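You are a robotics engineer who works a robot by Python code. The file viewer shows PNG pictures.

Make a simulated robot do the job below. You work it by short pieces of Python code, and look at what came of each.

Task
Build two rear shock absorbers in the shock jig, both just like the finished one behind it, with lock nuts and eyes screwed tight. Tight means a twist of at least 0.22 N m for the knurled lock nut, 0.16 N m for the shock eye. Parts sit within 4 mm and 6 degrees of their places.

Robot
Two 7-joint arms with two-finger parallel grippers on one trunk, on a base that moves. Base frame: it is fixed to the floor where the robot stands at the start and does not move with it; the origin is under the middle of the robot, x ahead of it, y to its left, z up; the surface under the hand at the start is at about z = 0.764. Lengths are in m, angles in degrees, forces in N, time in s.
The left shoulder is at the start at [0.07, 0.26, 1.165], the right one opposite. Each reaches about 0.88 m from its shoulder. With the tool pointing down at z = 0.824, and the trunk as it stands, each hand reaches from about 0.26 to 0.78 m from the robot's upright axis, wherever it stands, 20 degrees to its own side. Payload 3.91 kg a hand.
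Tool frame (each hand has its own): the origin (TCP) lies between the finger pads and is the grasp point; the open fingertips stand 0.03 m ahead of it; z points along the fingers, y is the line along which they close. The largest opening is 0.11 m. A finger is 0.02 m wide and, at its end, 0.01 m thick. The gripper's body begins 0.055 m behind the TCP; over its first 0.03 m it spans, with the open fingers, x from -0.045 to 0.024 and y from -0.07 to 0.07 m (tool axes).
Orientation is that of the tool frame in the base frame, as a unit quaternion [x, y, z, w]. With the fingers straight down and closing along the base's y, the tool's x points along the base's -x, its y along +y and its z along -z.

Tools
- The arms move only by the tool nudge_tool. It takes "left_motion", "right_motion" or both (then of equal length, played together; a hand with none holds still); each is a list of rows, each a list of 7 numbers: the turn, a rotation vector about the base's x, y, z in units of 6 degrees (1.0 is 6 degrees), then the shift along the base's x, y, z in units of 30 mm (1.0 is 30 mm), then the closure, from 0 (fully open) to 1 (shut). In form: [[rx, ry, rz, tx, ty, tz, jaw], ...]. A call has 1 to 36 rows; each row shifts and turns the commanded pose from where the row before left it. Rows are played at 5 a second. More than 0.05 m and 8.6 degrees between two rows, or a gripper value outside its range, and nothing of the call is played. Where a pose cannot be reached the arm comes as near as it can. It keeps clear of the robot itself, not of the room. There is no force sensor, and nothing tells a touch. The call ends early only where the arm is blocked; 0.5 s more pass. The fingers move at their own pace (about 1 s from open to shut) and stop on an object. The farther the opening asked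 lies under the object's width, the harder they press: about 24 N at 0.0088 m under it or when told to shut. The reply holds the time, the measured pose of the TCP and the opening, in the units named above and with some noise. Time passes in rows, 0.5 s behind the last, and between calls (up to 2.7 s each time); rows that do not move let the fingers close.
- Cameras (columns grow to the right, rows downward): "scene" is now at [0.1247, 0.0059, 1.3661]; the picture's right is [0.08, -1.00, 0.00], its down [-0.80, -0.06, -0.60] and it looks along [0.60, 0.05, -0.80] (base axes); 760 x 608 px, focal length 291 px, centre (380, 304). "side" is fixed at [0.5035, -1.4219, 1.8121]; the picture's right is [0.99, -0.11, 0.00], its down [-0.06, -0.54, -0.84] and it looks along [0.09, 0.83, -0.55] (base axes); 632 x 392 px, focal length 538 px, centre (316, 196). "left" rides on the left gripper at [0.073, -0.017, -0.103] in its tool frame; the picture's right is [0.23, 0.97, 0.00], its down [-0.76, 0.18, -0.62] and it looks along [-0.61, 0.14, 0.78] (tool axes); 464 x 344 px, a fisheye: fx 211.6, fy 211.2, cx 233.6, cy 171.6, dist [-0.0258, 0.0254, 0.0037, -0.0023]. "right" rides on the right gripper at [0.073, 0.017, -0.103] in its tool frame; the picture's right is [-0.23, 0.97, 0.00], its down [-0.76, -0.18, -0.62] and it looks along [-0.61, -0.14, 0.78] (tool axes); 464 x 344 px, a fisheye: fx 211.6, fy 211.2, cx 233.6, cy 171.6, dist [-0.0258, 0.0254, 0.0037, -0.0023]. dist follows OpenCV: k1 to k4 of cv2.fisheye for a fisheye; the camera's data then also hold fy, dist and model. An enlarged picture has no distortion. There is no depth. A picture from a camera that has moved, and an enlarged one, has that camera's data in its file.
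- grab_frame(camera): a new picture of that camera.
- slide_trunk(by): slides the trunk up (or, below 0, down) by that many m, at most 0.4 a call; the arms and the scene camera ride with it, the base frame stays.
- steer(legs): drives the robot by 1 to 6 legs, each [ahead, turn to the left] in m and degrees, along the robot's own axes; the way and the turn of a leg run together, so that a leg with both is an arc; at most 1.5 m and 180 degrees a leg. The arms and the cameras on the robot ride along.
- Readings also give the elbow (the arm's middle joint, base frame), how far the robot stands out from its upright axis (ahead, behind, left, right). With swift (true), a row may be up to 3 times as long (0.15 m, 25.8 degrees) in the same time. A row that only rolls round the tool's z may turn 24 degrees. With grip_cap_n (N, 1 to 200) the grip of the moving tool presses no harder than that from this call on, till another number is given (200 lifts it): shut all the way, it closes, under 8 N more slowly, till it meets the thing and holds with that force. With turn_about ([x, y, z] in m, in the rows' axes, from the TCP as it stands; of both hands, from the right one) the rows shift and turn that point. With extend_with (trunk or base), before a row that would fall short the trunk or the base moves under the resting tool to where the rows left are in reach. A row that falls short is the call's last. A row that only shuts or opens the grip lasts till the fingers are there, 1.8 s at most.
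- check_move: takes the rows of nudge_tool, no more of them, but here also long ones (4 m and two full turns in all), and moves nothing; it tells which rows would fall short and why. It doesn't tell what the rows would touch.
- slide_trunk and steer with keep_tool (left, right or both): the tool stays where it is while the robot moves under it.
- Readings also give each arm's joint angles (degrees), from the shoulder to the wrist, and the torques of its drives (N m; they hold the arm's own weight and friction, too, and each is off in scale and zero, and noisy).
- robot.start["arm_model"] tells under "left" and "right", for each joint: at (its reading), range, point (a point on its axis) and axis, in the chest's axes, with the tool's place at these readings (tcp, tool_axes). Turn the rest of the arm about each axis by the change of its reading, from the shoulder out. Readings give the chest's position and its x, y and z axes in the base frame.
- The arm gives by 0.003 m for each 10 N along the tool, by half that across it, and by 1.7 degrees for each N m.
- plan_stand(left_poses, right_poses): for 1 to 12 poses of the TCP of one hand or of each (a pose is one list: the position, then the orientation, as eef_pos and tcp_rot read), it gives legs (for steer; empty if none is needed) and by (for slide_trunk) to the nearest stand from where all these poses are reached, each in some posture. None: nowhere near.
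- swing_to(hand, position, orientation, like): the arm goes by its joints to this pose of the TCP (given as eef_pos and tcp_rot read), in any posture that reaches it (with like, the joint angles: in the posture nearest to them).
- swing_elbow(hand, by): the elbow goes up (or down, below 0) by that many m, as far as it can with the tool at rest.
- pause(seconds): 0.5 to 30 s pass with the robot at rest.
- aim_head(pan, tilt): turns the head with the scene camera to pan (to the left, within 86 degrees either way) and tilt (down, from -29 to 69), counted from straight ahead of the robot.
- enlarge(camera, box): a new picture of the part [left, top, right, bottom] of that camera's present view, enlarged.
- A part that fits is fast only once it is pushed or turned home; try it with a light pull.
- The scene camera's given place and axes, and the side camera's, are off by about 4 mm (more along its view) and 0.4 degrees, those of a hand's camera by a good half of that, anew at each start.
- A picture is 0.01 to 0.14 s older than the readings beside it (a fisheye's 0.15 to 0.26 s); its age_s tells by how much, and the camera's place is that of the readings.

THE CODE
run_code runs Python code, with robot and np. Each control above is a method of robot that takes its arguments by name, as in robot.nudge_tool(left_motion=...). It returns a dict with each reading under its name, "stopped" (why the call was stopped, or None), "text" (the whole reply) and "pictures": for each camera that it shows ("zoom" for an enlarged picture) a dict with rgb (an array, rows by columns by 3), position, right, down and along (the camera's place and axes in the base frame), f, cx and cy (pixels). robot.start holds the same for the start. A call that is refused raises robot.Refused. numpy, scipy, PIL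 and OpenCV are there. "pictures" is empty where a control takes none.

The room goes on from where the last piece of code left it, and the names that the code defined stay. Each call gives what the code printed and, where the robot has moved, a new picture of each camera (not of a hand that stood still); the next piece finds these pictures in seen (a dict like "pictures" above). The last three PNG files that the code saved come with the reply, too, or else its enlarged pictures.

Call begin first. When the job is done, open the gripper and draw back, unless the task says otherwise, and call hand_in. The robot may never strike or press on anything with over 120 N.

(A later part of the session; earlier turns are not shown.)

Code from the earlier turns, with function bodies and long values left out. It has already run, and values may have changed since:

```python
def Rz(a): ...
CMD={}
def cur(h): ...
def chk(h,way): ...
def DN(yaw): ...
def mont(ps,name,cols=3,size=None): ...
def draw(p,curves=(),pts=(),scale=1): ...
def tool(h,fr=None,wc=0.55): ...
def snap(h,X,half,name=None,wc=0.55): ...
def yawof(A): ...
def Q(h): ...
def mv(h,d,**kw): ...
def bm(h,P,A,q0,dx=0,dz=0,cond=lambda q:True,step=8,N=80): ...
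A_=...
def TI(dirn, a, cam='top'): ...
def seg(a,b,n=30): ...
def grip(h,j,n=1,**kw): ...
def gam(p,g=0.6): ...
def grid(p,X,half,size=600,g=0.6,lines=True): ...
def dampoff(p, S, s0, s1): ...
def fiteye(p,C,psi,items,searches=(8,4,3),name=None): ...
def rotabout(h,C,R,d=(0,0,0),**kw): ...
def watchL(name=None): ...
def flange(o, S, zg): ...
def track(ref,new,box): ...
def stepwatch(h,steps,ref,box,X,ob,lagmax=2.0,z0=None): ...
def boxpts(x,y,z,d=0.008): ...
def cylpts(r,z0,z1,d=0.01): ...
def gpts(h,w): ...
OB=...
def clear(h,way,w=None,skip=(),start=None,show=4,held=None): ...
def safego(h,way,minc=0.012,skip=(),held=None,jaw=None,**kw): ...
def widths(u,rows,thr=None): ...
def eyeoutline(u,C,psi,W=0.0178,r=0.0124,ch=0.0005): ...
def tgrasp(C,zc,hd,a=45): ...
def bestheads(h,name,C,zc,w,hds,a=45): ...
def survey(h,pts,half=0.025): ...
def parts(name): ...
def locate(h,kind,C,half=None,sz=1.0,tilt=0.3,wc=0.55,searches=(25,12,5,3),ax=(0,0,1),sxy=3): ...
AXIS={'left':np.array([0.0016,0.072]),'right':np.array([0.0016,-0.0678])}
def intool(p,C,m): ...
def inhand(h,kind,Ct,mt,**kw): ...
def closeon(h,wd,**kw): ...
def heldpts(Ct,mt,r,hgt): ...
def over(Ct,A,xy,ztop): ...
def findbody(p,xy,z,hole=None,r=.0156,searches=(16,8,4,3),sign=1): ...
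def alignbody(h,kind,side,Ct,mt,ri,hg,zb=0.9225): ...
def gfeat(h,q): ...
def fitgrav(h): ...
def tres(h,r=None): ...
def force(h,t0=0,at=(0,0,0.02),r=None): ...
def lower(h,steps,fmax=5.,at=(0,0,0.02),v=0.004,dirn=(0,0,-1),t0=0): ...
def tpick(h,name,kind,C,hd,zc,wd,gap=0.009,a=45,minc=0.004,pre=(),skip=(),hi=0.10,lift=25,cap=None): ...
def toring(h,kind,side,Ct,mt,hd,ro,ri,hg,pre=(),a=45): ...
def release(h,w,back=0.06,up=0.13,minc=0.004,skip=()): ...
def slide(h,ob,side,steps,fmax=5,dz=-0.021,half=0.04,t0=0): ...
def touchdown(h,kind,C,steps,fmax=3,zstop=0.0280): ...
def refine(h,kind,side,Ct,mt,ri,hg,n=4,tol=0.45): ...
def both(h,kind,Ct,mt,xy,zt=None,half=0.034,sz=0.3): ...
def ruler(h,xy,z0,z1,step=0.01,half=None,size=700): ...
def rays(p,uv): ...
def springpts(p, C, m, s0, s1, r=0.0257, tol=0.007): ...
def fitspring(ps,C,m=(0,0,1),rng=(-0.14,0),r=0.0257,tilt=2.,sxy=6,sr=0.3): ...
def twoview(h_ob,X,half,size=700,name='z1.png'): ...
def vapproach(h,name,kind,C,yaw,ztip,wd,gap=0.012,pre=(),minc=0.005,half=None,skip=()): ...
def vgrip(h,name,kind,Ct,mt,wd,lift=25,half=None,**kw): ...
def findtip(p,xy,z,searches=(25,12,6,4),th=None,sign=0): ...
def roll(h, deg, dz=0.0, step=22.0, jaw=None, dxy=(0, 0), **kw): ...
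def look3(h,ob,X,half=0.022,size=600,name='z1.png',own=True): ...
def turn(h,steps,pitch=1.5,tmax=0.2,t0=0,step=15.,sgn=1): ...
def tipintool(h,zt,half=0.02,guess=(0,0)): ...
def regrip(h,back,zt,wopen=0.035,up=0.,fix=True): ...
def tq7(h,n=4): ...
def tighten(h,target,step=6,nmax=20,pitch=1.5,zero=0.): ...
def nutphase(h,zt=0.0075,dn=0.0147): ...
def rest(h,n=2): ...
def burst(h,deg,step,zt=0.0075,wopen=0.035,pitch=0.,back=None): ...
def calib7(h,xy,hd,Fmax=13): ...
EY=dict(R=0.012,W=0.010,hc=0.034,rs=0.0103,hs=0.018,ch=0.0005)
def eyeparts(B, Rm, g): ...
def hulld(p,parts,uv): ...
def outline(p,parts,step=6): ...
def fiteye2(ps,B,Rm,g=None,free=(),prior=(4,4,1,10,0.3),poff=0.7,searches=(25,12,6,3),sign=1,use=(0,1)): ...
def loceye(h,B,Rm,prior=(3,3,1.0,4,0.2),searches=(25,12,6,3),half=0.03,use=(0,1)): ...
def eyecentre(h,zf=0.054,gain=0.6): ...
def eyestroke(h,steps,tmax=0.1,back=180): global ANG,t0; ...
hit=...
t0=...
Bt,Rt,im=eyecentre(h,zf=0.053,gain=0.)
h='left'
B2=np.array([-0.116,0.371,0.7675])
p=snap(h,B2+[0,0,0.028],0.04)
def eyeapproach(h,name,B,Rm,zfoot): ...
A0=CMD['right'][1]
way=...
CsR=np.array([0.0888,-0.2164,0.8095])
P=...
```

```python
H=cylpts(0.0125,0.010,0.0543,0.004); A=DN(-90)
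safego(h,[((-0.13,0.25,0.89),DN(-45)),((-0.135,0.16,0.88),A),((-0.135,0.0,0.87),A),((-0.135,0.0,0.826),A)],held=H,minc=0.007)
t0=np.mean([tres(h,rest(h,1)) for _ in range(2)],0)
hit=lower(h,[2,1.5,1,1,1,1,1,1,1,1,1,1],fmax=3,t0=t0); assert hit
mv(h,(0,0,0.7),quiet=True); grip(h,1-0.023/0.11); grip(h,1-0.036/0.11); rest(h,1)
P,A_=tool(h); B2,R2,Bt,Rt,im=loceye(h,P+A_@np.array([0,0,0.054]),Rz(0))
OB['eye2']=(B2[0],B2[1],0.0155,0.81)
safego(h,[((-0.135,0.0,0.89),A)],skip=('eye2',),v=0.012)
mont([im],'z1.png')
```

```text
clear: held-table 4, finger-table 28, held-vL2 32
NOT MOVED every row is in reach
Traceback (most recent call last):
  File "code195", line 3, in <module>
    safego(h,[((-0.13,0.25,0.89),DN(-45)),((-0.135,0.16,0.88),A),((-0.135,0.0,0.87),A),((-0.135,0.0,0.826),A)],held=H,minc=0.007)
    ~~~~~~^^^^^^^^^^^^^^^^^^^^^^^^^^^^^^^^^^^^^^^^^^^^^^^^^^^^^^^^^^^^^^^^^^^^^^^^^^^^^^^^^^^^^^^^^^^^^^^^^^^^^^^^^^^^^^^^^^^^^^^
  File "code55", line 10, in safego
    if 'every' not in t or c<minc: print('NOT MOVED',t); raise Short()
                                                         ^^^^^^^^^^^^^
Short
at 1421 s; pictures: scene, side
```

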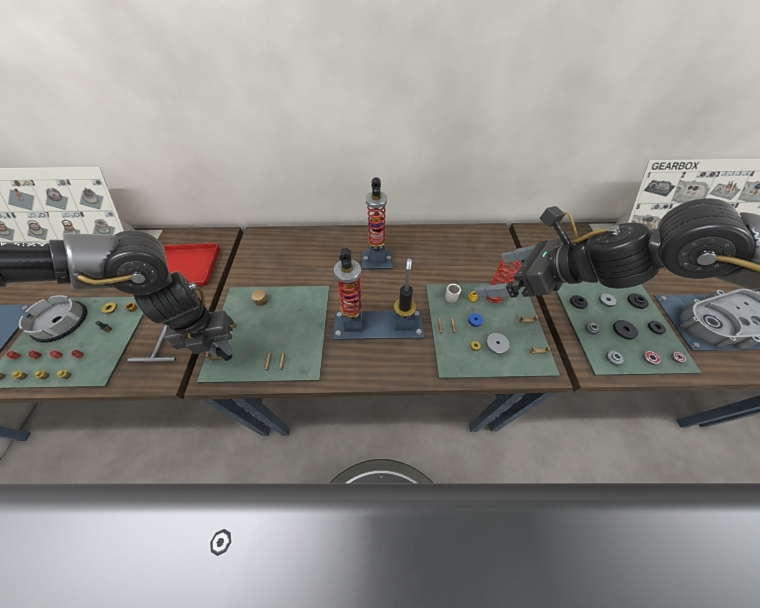

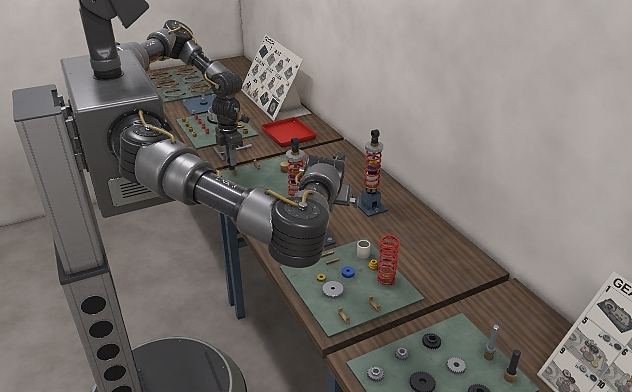

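```python
safego(h,[((-0.13,0.25,0.89),DN(-45)),((-0.135,0.16,0.88),A),((-0.135,0.0,0.87),A),((-0.135,0.0,0.84),A)],held=H,minc=0.015)
mv(h,(0,0,-13),v=0.005,quiet=True)
t0=np.mean([tres(h,rest(h,1)) for _ in range(2)],0)
hit=lower(h,[2,1.5,1,1,1,1,1,1,1,1,1,1],fmax=3,t0=t0); assert hit
mv(h,(0,0,0.7),quiet=True); grip(h,1-0.023/0.11); grip(h,1-0.036/0.11); rest(h,1)
P,A_=tool(h); B2,R2,Bt,Rt,im=loceye(h,P+A_@np.array([0,0,0.054]),Rz(0))
OB['eye2']=(B2[0],B2[1],0.0155,0.81)
safego(h,[((-0.135,0.0,0.89),A)],skip=('eye2',),v=0.012)
mont([im],'z1.png')
```

```text
clear: held-table 18, held-vL2 32, body-capL 38
left cmd [-135.    0.  840.] read-cmd [ 1.1 -0.6 -3.7] fk-cmd [ 0.9  0.2 -3.6] deg [-0.19 -0.13  0.03] w 0.0179 q [84.2, -3.7, -118.5, 95.7, -62.4, -8.5, -80.3]
z 824.7 F [0.1 0.4 0.8] dz_fk -1.8
z 823.2 F [-0.2  0.6  1.6] dz_fk -2.1
z 822.2 F [-0.1  0.6  2.1] dz_fk -1.7
z 821.2 F [-0.4  0.7  1.7] dz_fk -1.7
z 820.2 F [-0.2  0.5  2. ] dz_fk -1.4
z 819.2 F [-0.1  0.4  1.8] dz_fk -0.9
z 818.2 F [-0.4  0.6  2.2] dz_fk -1.4
z 817.2 F [-0.   0.5  1.7] dz_fk -2.2
z 816.2 F [0.2 0.4 1.5] dz_fk -2.3
z 815.2 F [0.2 0.5 1.9] dz_fk -1.3
z 814.2 F [-0.5  0.8  5.7] dz_fk 0.3
left width 0.0227
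left width 0.0359
eye foot [-135.2    -0.13  760.92] heading 0.08 tilt [0.01 0.03] {} inl 0.94 113
   in tool [-0.74  0.35 53.29] twist 0.24
clear: finger-table 17, body-capL 52, body-washR 54
left cmd [-135.   -0.  890.] read-cmd [ 0.5 -1.  -3.2] fk-cmd [ 1.4 -1.5 -0.7] deg [ 0.16 -0.03 -0.06] w 0.0359 q [89.6, -2.8, -114.2, 101.2, -66.3, -5.1, -76.1]
at 1440 s; pictures: scene, left, side, z1.png
```

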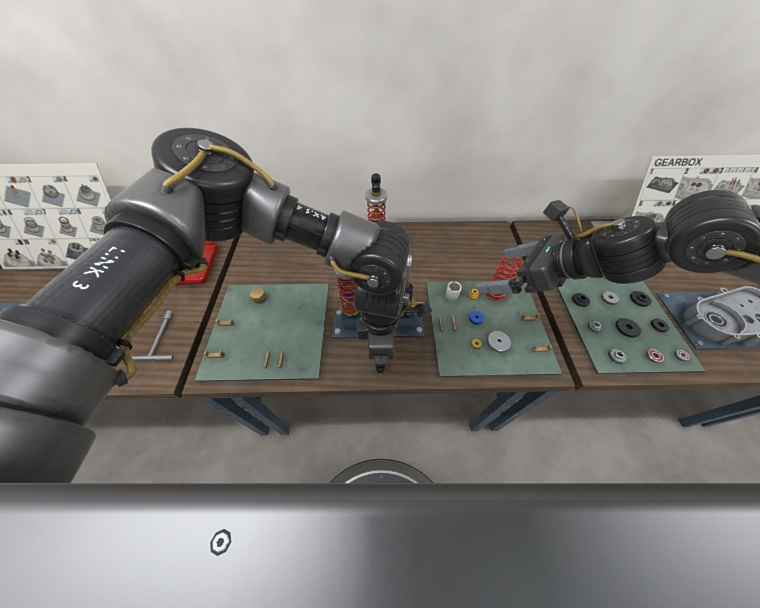

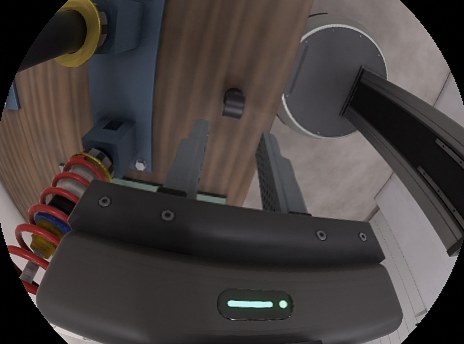

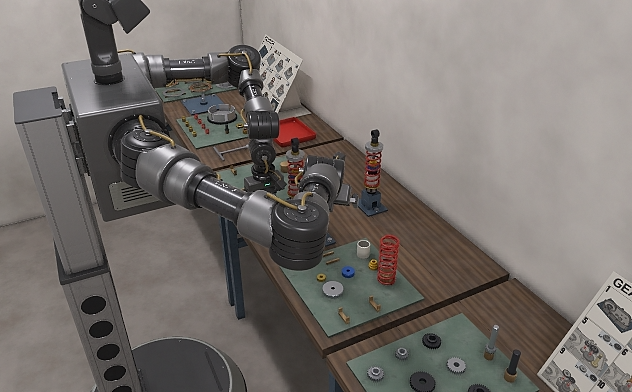

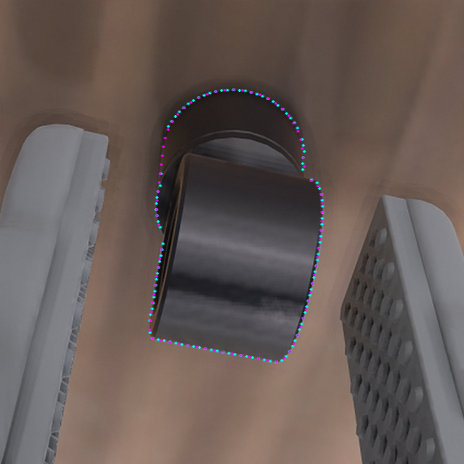

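```python
safego('left',[((-0.14,0.06,0.98),DN(-90)),((-0.14,0.17,1.03),DN(-30)),((-0.13,0.19,1.04),DN(50)),((-0.12,0.17,1.04),DN(117)),((-0.105,0.125,1.02),TI(-63,45,'low'))],jaw=0.0)
OL0=CMD['left']
h='right'
Ct,mt=tpick(h,'sleeveR','sleeve',CsR,5,0.781,0.0385,gap=0.012,pre=[((0.0,-0.235,0.98),TI(25,45))])
```

```text
clear: finger-capL 41, body-capL 41, finger-sprL 43
left cmd [-105.  125. 1020.] read-cmd [ 0.6 -1.  -1. ] fk-cmd [ 1.  -2.3 -1.3] deg [ 0.2  -0.11  0.11] w 0.11 q [87.9, 49.2, -103.7, 134.2, -34.3, -23.9, 97.5]
right width 0.0502
clear: finger-bumpR 28, body-springR 34, finger-springR 58
right cmd [  74.7 -217.6  844.3] read-cmd [-1.4  1.7  0. ] fk-cmd [-0.5  0.2  1.9] deg [-0.3   0.13  0.15] w 0.0502 q [62.7, 36.4, -95.7, 94.1, -22.3, -50.0, -71.2]
fit [  87.78 -215.67  809.12] axis [-0.0004  0.0002  1.    ] dr [-0.  0.  0.] n 82 inl 0.98
clear: finger-bumpR 10, body-springR 35, body-blueR 37
right cmd [  73.7 -216.9  809.3] read-cmd [-1.7  2.1 -1. ] fk-cmd [-1.  -1.1  0.7] deg [-0.3   0.13  0.15] w 0.0502 q [60.1, 34.7, -98.9, 89.3, -14.5, -48.0, -75.4]
fit [  88.35 -215.73  809.91] axis [-0.0002 -0.0008  1.    ] dr [0. 0. 0.] n 82 inl 1.0
offset [ 1.39 -1.1   0.48] F [ 3.6  0.5 -1.8]
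right width 0.0433
right width 0.0373
right cmd [  75.  -217.9  834.2] read-cmd [ 0.5 -0.3  0.3] fk-cmd [-0.7 -0.2  0.5] deg [-0.27 -0.1   0.01] w 0.0373 q [61.7, 36.0, -96.6, 92.6, -19.3, -49.4, -73.2]
fit [  89.   -216.94  835.73] axis [-0.0052 -0.0027  1.    ] dr [-0.  0. -0.] n 83 inl 1.0
in hand [10.77  0.18  8.83] tilt from vertical [-0.3  -0.16]
at 1461 s; pictures: scene, right, left, side, z1.png
```

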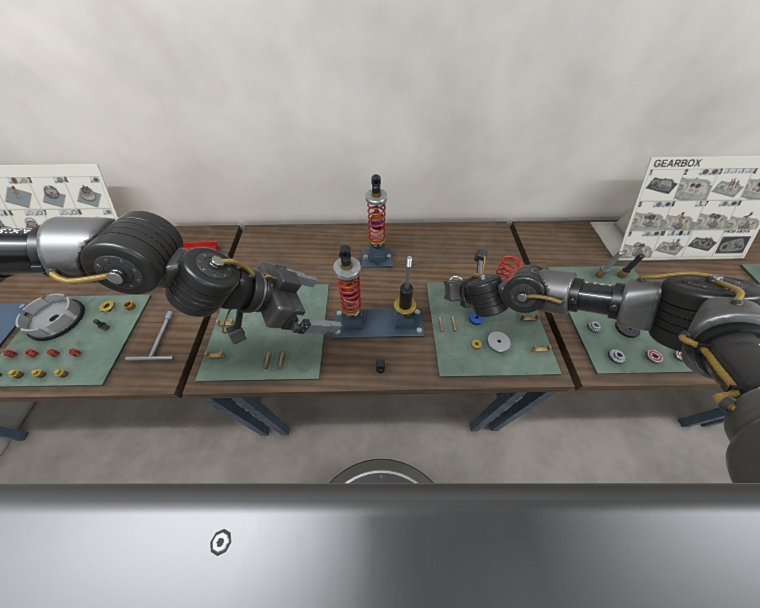

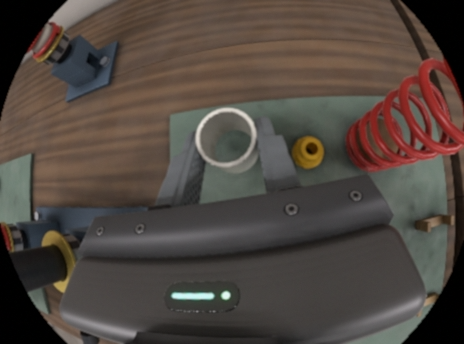

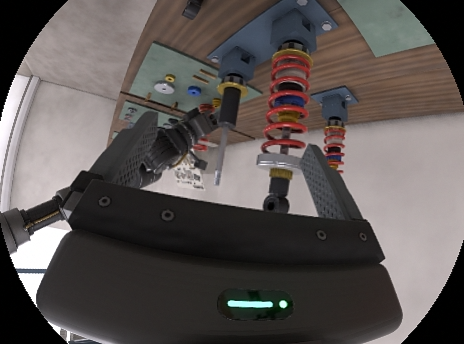

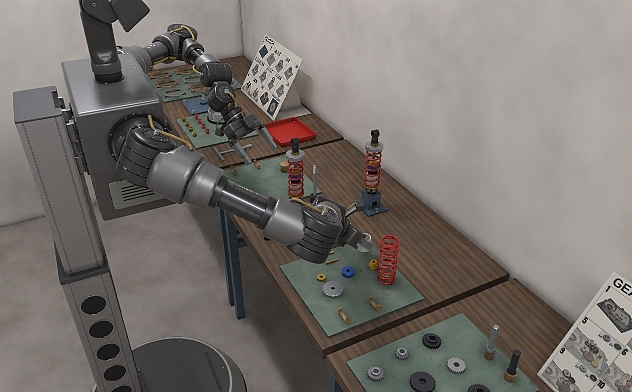

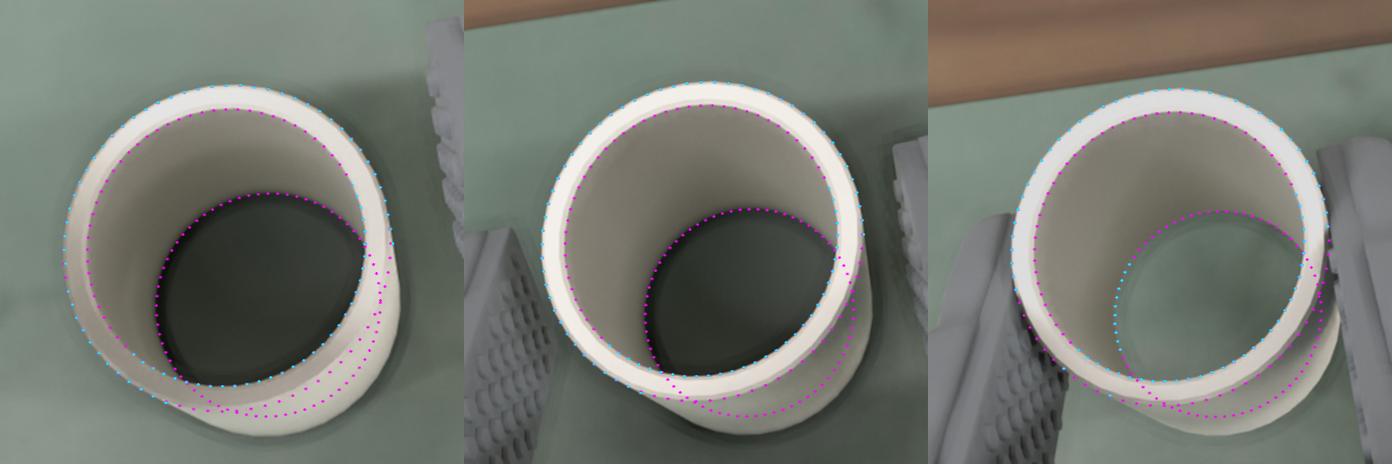

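```python
P0=CMD[h][0]
Ct,mt,d=toring(h,'sleeve','right',Ct,mt,70,.0192,.0163,.0415,pre=[(P0+[-0.005,0.005,0.13],None),((0.01,-0.17,1.09),TI(45,45))])
```

```text
clear: held-rodR 20, finger-bumpR 24, held-table 26
right cmd [  -3.3  -80.8 1085.1] read-cmd [-0.6 -0.3 -0.1] fk-cmd [-0.3 -1.5  0.5] deg [-0.08  0.08  0.16] w 0.0373 q [83.7, 37.2, -79.0, 109.9, -53.5, -2.5, -90.6]
clear: finger-rodR 13, finger-bodyR 21, body-rodR 31
right cmd [ -3.3 -80.8 972.1] read-cmd [-1.1 -1.   0.6] fk-cmd [-1.  -1.7  0.4] deg [-0.06  0.14  0.01] w 0.0373 q [71.0, 36.6, -82.9, 104.3, -44.2, -8.0, -104.2]
fit [  1.09 -68.3  973.77] axis [ 0.0071 -0.0081  0.9999] dr [-0.  0.  0.] n 97 inl 0.98
body [  1.44 -65.86 922.5 ] res 0.062 n 36
in hand [10.77  0.2   8.81] tilt [ 0.41 -0.46] move by [ 0.65  2.1  -9.78]
fit [  1.6  -66.08 967.49] axis [ 0.0074 -0.0071  0.9999] dr [-0.  0.  0.] n 99 inl 0.98
body [  1.59 -65.54 922.5 ] res 0.073 n 34
in hand [10.77  0.18  8.84] tilt [ 0.43 -0.41] move by [ 0.3   0.24 -3.49]
at 1469 s; pictures: scene, right, side, z1.png
```

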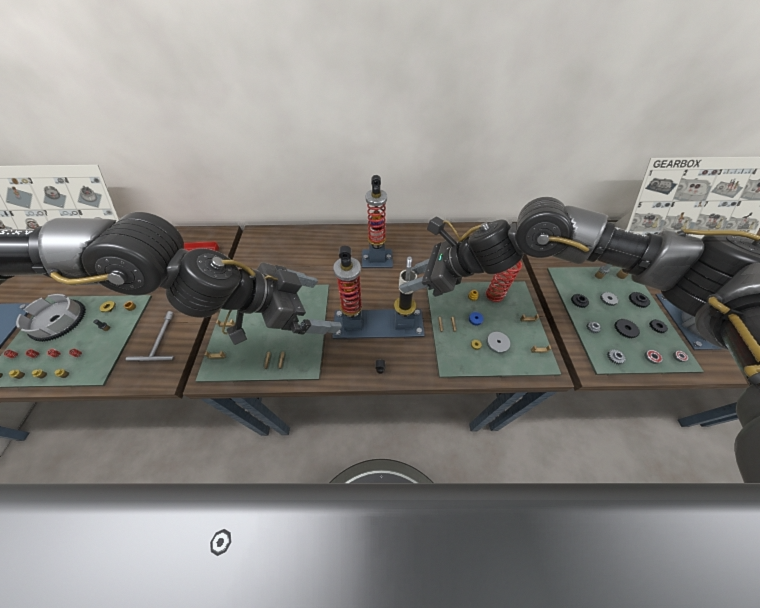

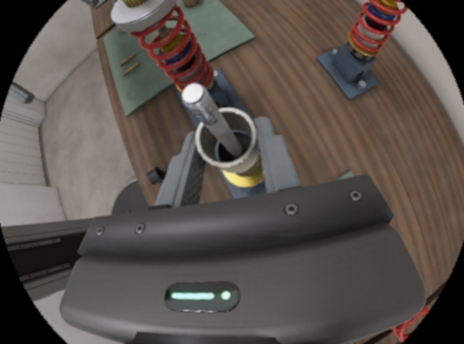

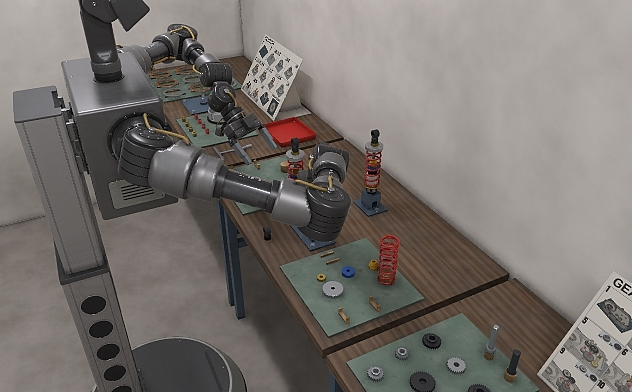

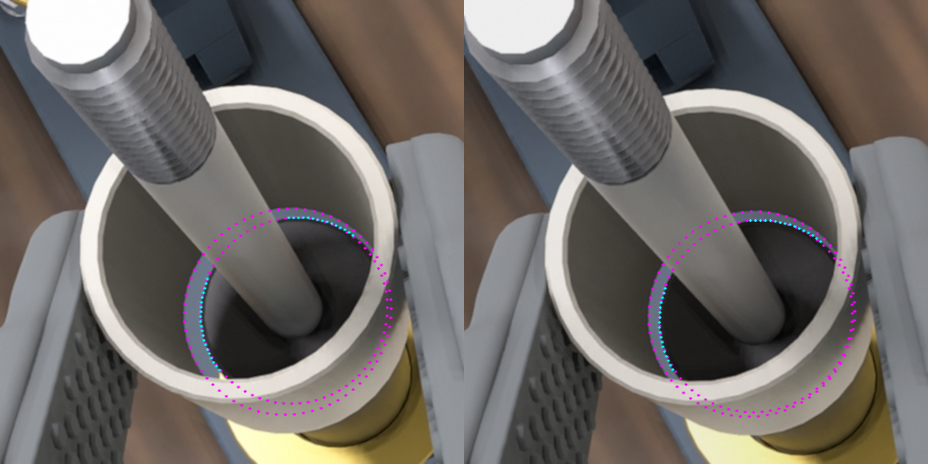

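```python
mv(h,(0.2,0.2,0),quiet=True); t0=np.mean([tres(h,rest(h,1)) for _ in range(2)],0)
hit=slide(h,'left','right',[[2,2,2,3],[5,10],[10,10,10],[12]],dz=-0.035,t0=t0,fmax=4.5)
```

```text
z 963.9 F [-1.  -1.3  1.8] dz_fk 1.2
z 961.9 F [-0.7 -1.3  1.3] dz_fk 1.1
z 959.9 F [ 0.4 -0.3 -0.4] dz_fk 0.6
z 956.9 F [-1.2 -1.4  1.4] dz_fk 0.4
z 951.9 F [-0.8 -0.9  1.1] dz_fk 0.0
z 941.9 F [ 0.3  0.9 -0.6] dz_fk 1.4
z 931.9 F [ 0.2  0.3 -0.2] dz_fk 2.0
z 921.9 F [-0.8 -2.3  1.6] dz_fk 0.7
z 911.9 F [-0.1  0.1  0.1] dz_fk 1.4
z 899.9 F [-1.4 -2.1  2.5] dz_fk 1.4
at 1478 s; pictures: scene, right, side, z1.png
```

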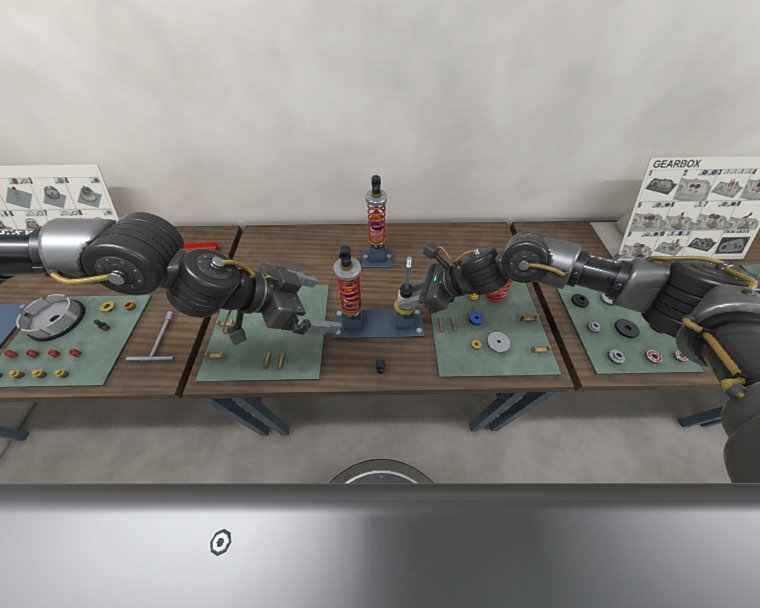

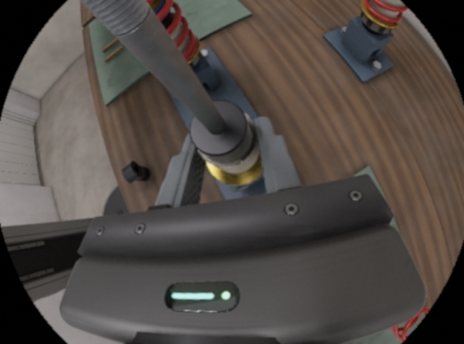

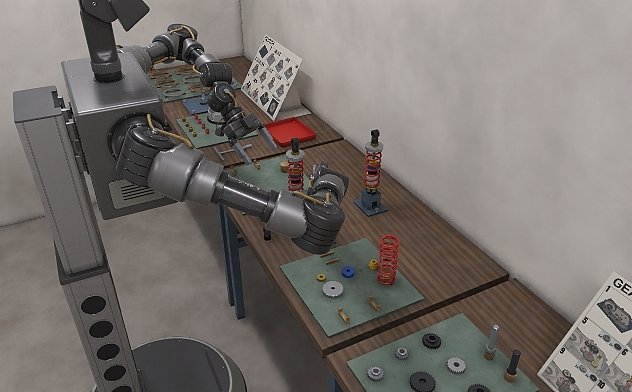

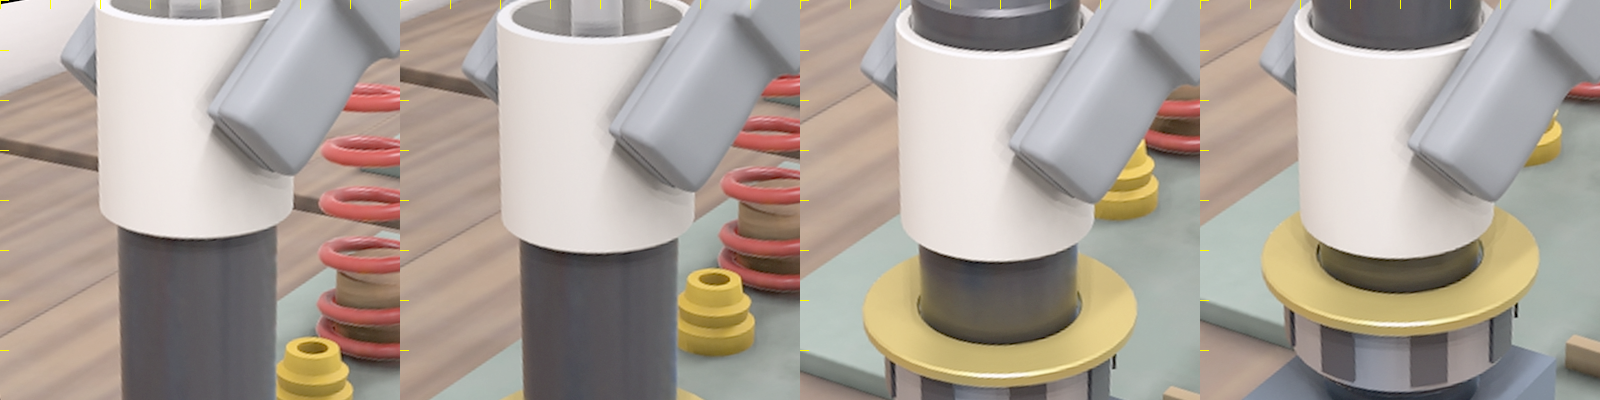

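```python
hit=lower(h,[3,2,1.5,1,1,1,1,1,1],fmax=5.5,t0=t0)
X=np.r_[AXIS['right'],0.87]; mont([grid(snap('left',X,0.05),X,0.04,600)],'z1.png')
```

```text
z 896.9 F [ 0.   0.3 -0.5] dz_fk 0.7
z 894.9 F [-1.3 -2.6  1.5] dz_fk 1.3
z 893.4 F [-1.1 -3.3  2.4] dz_fk 2.0
z 892.4 F [-1.6 -3.6  3.3] dz_fk 2.6
z 891.4 F [-1.7 -4.4  5.8] dz_fk 2.7
at 1480 s; pictures: scene, right, side, z1.png
```

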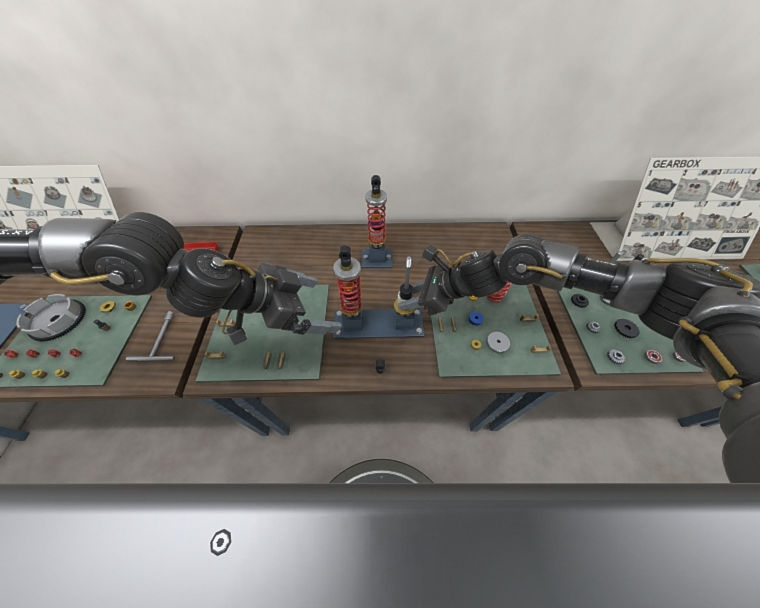

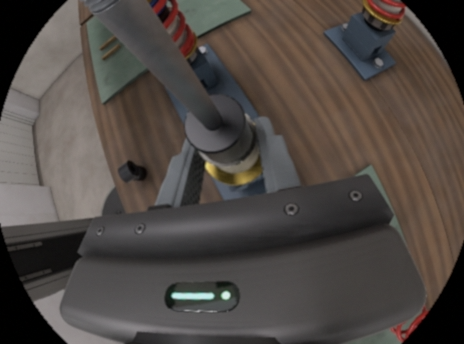

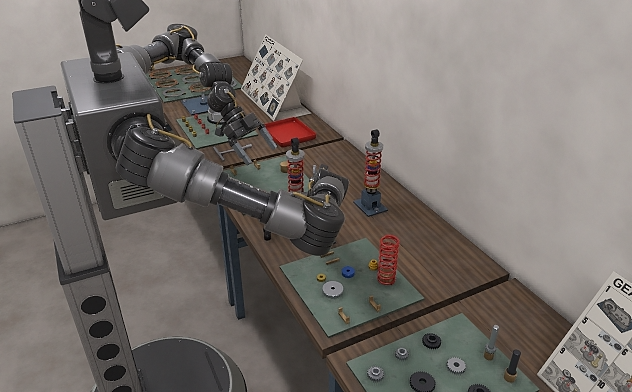

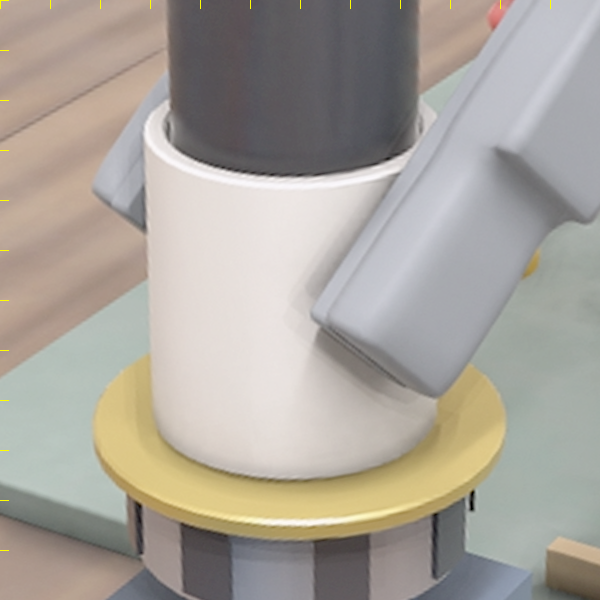

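```python
mv(h,(0,0,1),quiet=True); release(h,0.056,up=0.02)
OB['slvR']=(0.0016,-0.068,0.0195,0.895)
for k,x in enumerate(np.arange(-0.04,0.012,0.008)): OB['barC%d'%k]=(x,-0.18,0.005,0.775); OB['barD%d'%k]=(x,-0.214,0.005,0.775)
CbR=np.array([0.0045,-0.2702,0.780])
for hd in (0,20,40,55,70,85):
    P,A=tgrasp(CbR,0.7692,hd); print(hd,end=' '); clear('right',[(P,A)],w=0.049,skip=('blueR','table'),start=(P+[0,0,0.1],A),show=3)
X=np.r_[AXIS['right'],0.89]; mont([grid(snap('left',X,0.07),X,0.06,600)],'z1.png')
```

```text
right width 0.0501
right width 0.0559
clear: finger-washR 11, finger-bodyR 12, finger-ringR 15
right cmd [ -17.  -118.4 1004.8] read-cmd [-3.4 -1.   1.1] fk-cmd [-2.  -1.4  2.7] deg [0.24 0.1  0.04] w 0.0559 q [74.2, 43.4, -81.7, 110.8, -46.3, -5.1, -101.1]
0 clear: finger-barD4 15, finger-barD3 16, finger-barD6 17
20 clear: finger-barD5 16, finger-barD6 16, finger-barD4 18
40 clear: finger-barD4 18, finger-barD5 19, finger-barD3 19
55 clear: body-springR 20, finger-barD3 22, finger-barD4 23
70 clear: body-springR 6, finger-capR 20, body-capR 26
85 clear: body-springR -8, finger-capR 16, finger-springR 23
at 1485 s; pictures: scene, right, side, z1.png
```

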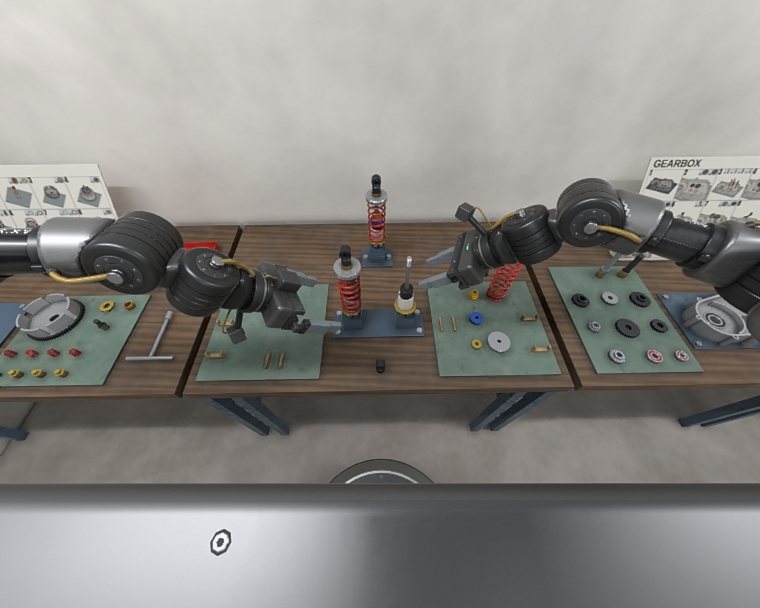

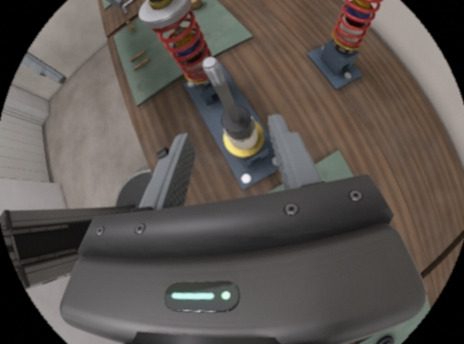

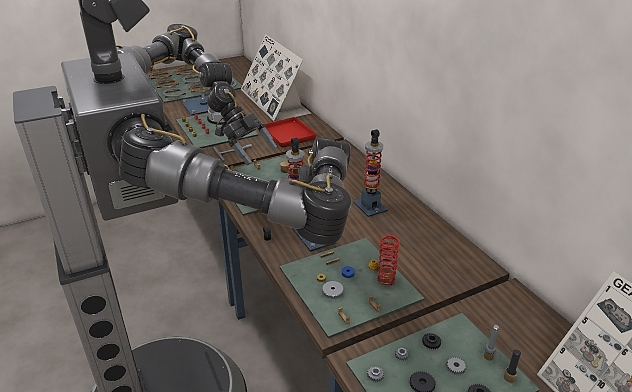

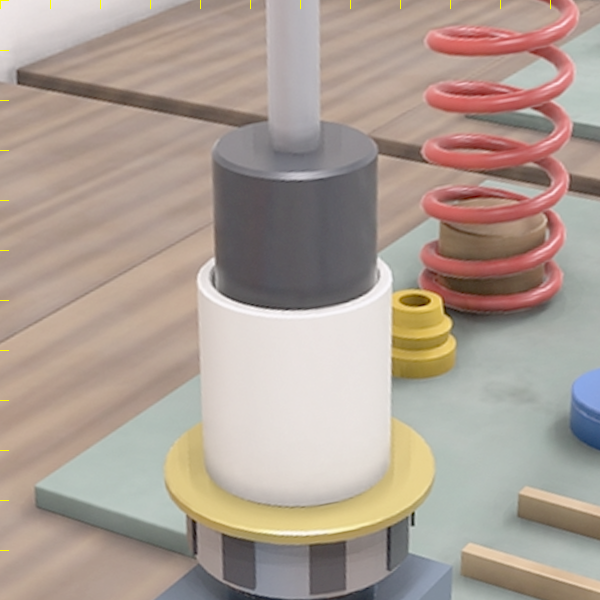

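```python
Ct,mt=tpick(h,'blueR','blue',CbR,45,0.7692,0.0375,gap=0.0115,pre=[((-0.02,-0.22,0.98),TI(55,45))])
```

```text
right width 0.0495
clear: finger-rodR 30, body-springR 32, finger-barD2 40
right cmd [  -5.5 -280.2  832.5] read-cmd [-0.2 -1.6  0. ] fk-cmd [-0.4 -0.6  2.9] deg [0.17 0.04 0.03] w 0.0495 q [51.2, 55.4, -84.6, 97.4, -19.7, -9.7, -114.3]
fit [   4.33 -270.54  779.65] axis [ 0.0001 -0.0005  1.    ] dr [-0. -0.] n 90 inl 0.99
clear: finger-barD4 19, finger-barD3 20, finger-barD5 21
right cmd [  -5.7 -280.5  797.5] read-cmd [-1.6  0.4 -0.7] fk-cmd [-0.5  0.3  2.2] deg [0.17 0.04 0.03] w 0.0495 q [48.0, 52.7, -85.3, 92.0, -16.1, -7.7, -117.5]
fit [   3.6  -270.2   779.66] axis [ 0.0003 -0.0006  1.    ] dr [ 0. -0.] n 87 inl 1.0
offset [0.05 0.13 0.33] F [ 2.6  2.  -2.7]
right width 0.0421
right width 0.0362
right cmd [  -5.8 -280.5  822.4] read-cmd [-0.8  0.7  1.3] fk-cmd [-0.5  0.   2. ] deg [ 0.2   0.04 -0.06] w 0.0361 q [50.0, 54.6, -84.5, 95.9, -18.8, -9.3, -115.4]
fit [   4.34 -269.7   805.68] axis [-0.0106 -0.012   0.9999] dr [-0.  0.] n 81 inl 0.95
in hand [-1.8   0.04 22.74] tilt from vertical [-0.61 -0.69]
at 1493 s; pictures: scene, right, side, z1.png
```

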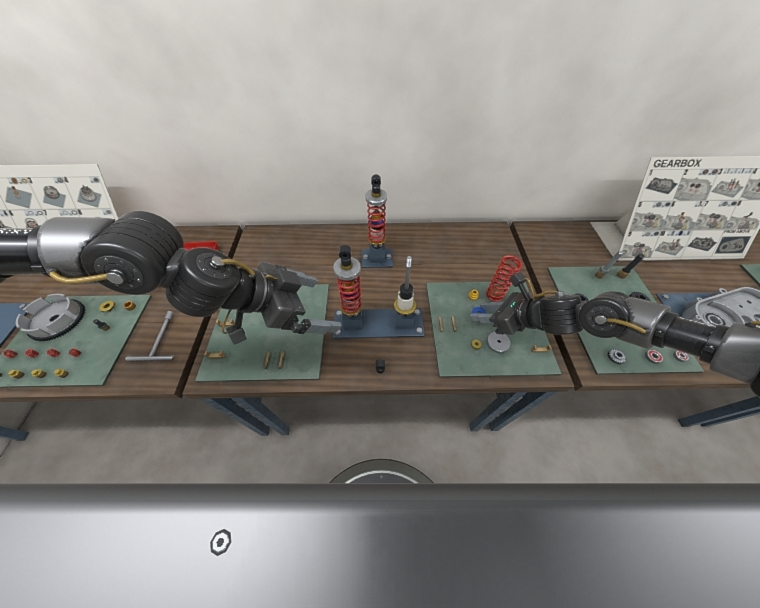

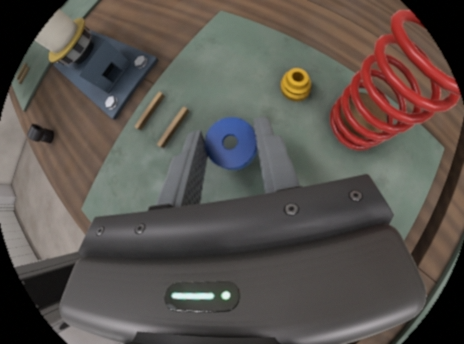

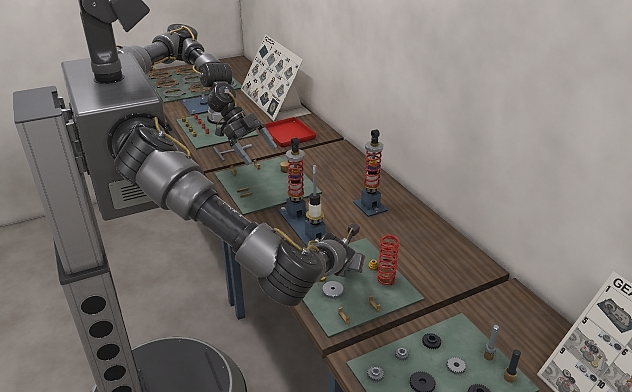

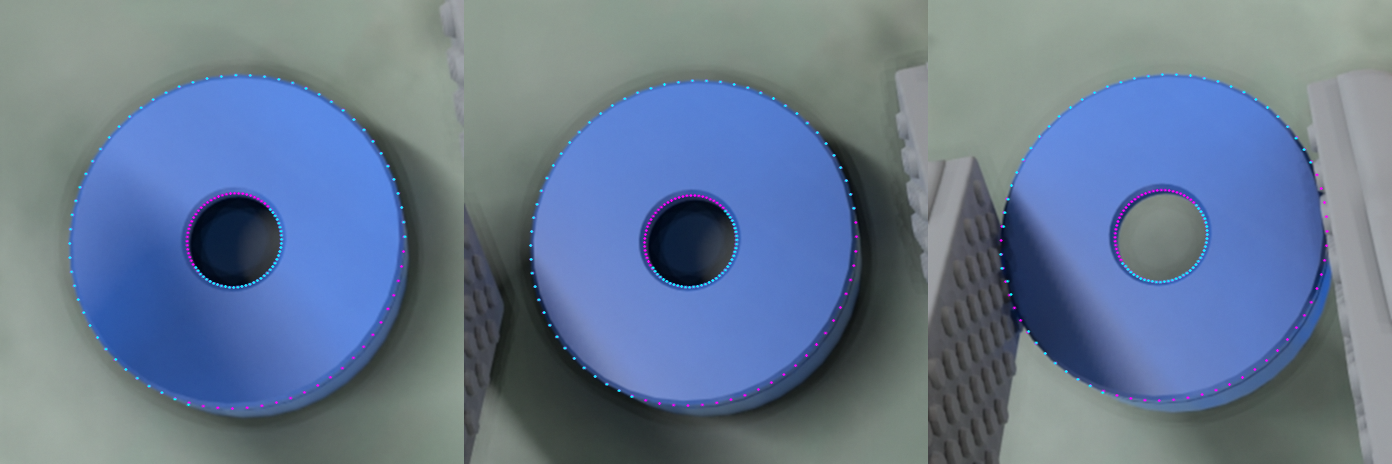

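```python
ZT=1.024
H=heldpts(Ct,mt,0.0186,0.0125); A=TI(70,45); fw=np.array([np.cos(np.radians(70)),np.sin(np.radians(70))]); P0=CMD[h][0]
safego(h,[(P0+[-0.005,0.01,0.15],None),((-0.02,-0.17,1.06),A),(over(Ct,A,AXIS['right']+[0,0.002]-0.033*fw,ZT+0.021),A)],held=H,minc=0.008); rest(h,1)
Cf,m,t,p,im=both(h,'blue',Ct,mt,AXIS['right']+np.array([0,0.002]),half=0.032)
mont([im],'z1.png',1,700); print((t-Cf)*1000)
```

```text
clear: held-rodR 10, held-table 24, finger-table 26
right cmd [ -14.8 -110.7 1062.4] read-cmd [-2.2 -1.2  0.3] fk-cmd [-3.4 -0.3  2.6] deg [-0.07 -0.1  -0.08] w 0.0361 q [80.6, 42.1, -78.6, 113.1, -52.4, -2.9, -93.4]
fit [ -10.52  -96.91 1045.71] axis [-0.0071 -0.0128  0.9999] dr [-0.  0.] n 68 inl 0.85
tip [   2.01  -64.45 1024.  ] res 0.034 n 66
[ 12.5278  32.4623 -21.7146]
at 1497 s; pictures: scene, right, side, z1.png
```

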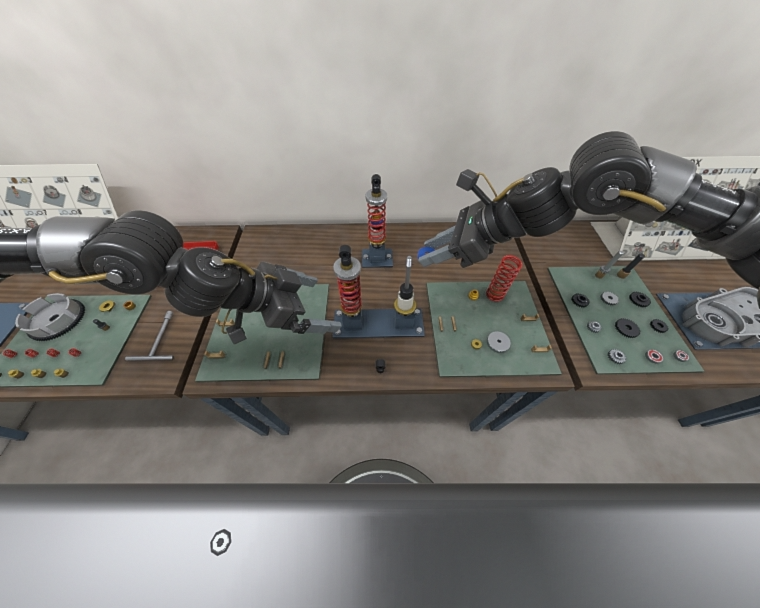

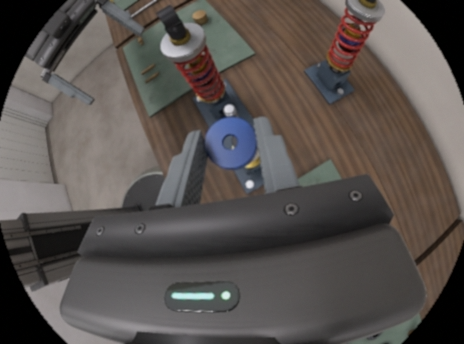

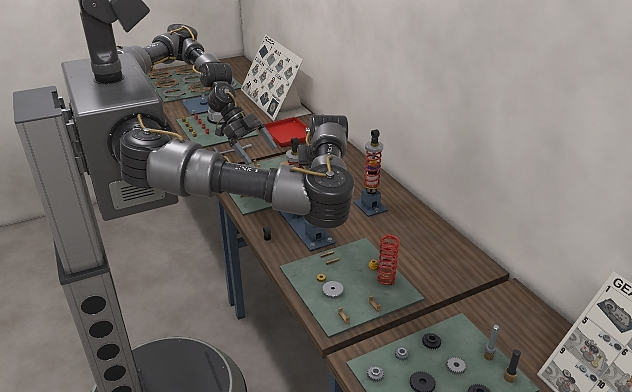

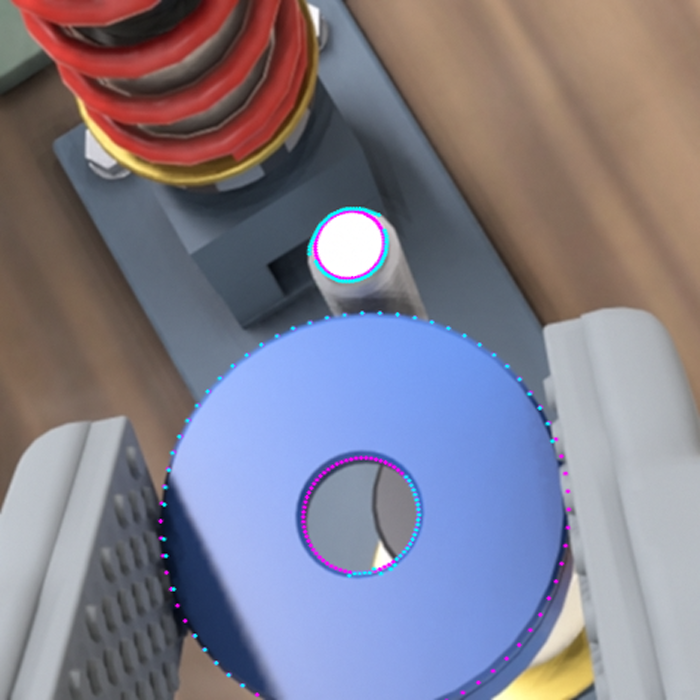

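```python
import inspect
h='right'
mv(h,(12.5,32.5,0)); mv(h,(0,0,-12)); rest(h,1)
p=snap(h,np.array([0.002,-0.0644,1.03]),0.024)
im1=grid(p,np.array([0.002,-0.0644,1.03]),0.024,lines=False)
im2=twoview('left',np.array([0.002,-0.0644,1.03]),0.03)
print(cur(h)[0],CMD[h][0])
print(type(im1),type(im2))
from PIL import Image
try:
    mont([im1],'z2.png',cols=1)
except Exception as e: print(e)
```

```text
right cmd [  -2.4  -78.3 1062.4] read-cmd [-0.9 -0.7  0.8] fk-cmd [-0.7 -0.5  1.2] deg [-0.06 -0.09 -0.08] w 0.0361 q [80.9, 36.7, -78.9, 109.2, -52.6, -4.4, -92.7]
right cmd [  -2.4  -78.3 1050.4] read-cmd [0.7 0.4 0.2] fk-cmd [ 0.  -0.7  2.9] deg [-0.06 -0.09 -0.08] w 0.0361 q [79.6, 36.8, -79.3, 108.7, -51.6, -5.1, -94.2]
right dir [-0.854 -0.521  0.   ] elev 1.7; right dir [-0.152 -0.988  0.   ] elev 45.3; px/mm 11.666666666666668
[-0.0017 -0.0781  1.0504] [-0.0024 -0.0783  1.0504]
<class 'dict'> <class 'list'>
at 1499 s; pictures: scene, right, side, z1.png, z2.png
```

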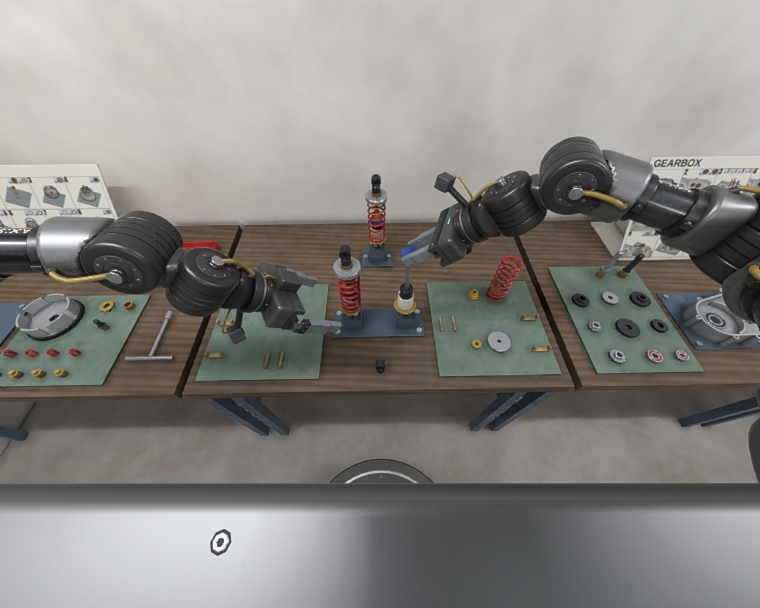

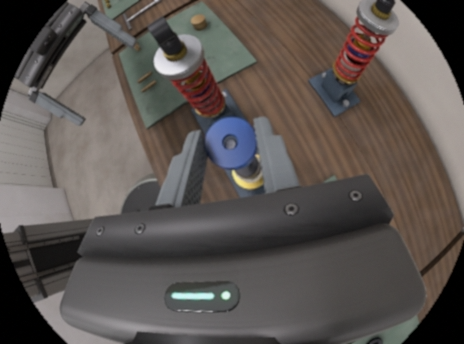

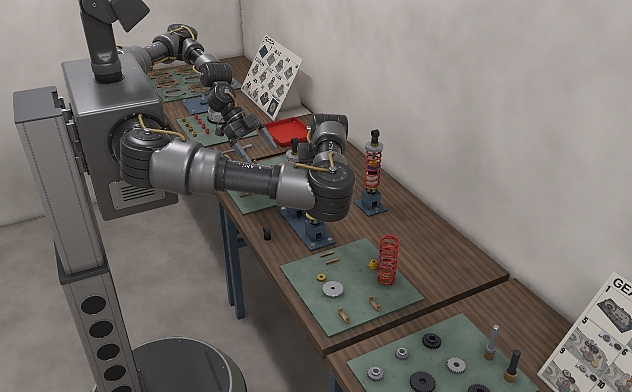

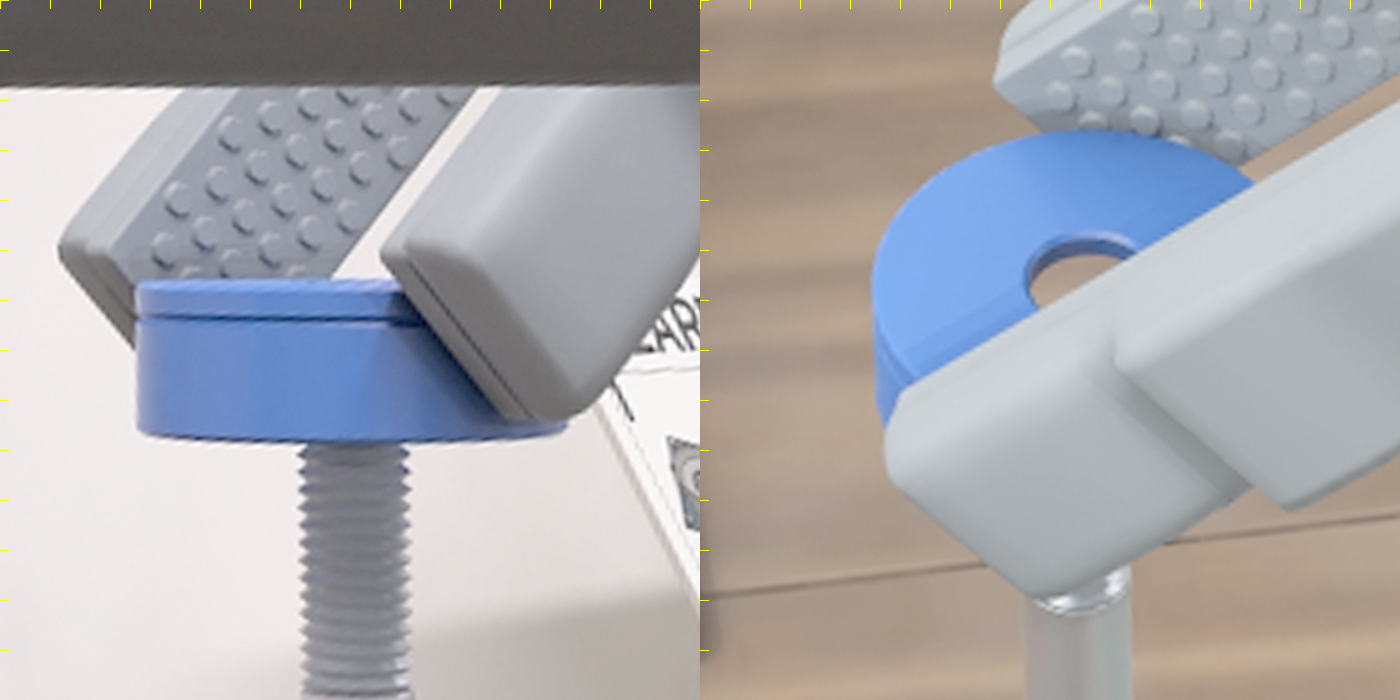

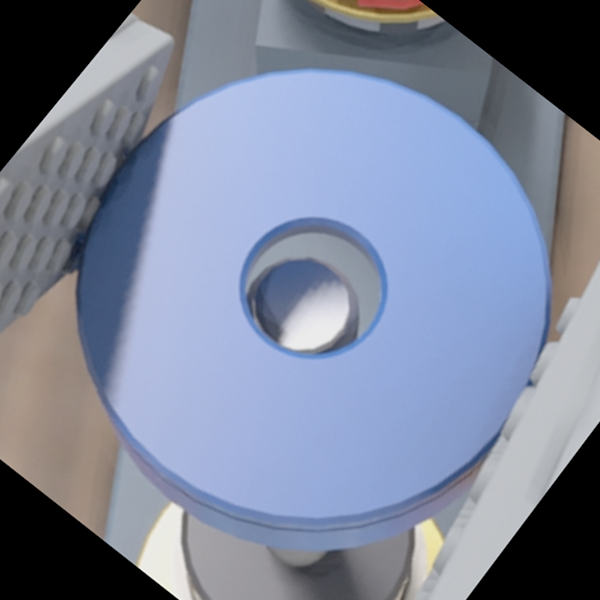

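```python
t0=tres(h)
lower(h,[4,3],fmax=5,t0=t0)
p=snap(h,np.array([0.002,-0.0644,1.026]),0.024)
im1=grid(p,np.array([0.002,-0.0644,1.026]),0.024,lines=False)
im2=twoview('left',np.array([0.002,-0.0644,1.025]),0.03)
mont([im1],'z2.png',cols=1)
```

```text
z 1046.4 F [ 0.9  1.2 -1.5] dz_fk 2.0
z 1043.4 F [-0.2  0.1 -0.4] dz_fk 2.1
right dir [-0.853 -0.522  0.   ] elev 2.5; right dir [-0.153 -0.988  0.   ] elev 45.7; px/mm 11.666666666666668
at 1501 s; pictures: scene, right, side, z1.png, z2.png
```

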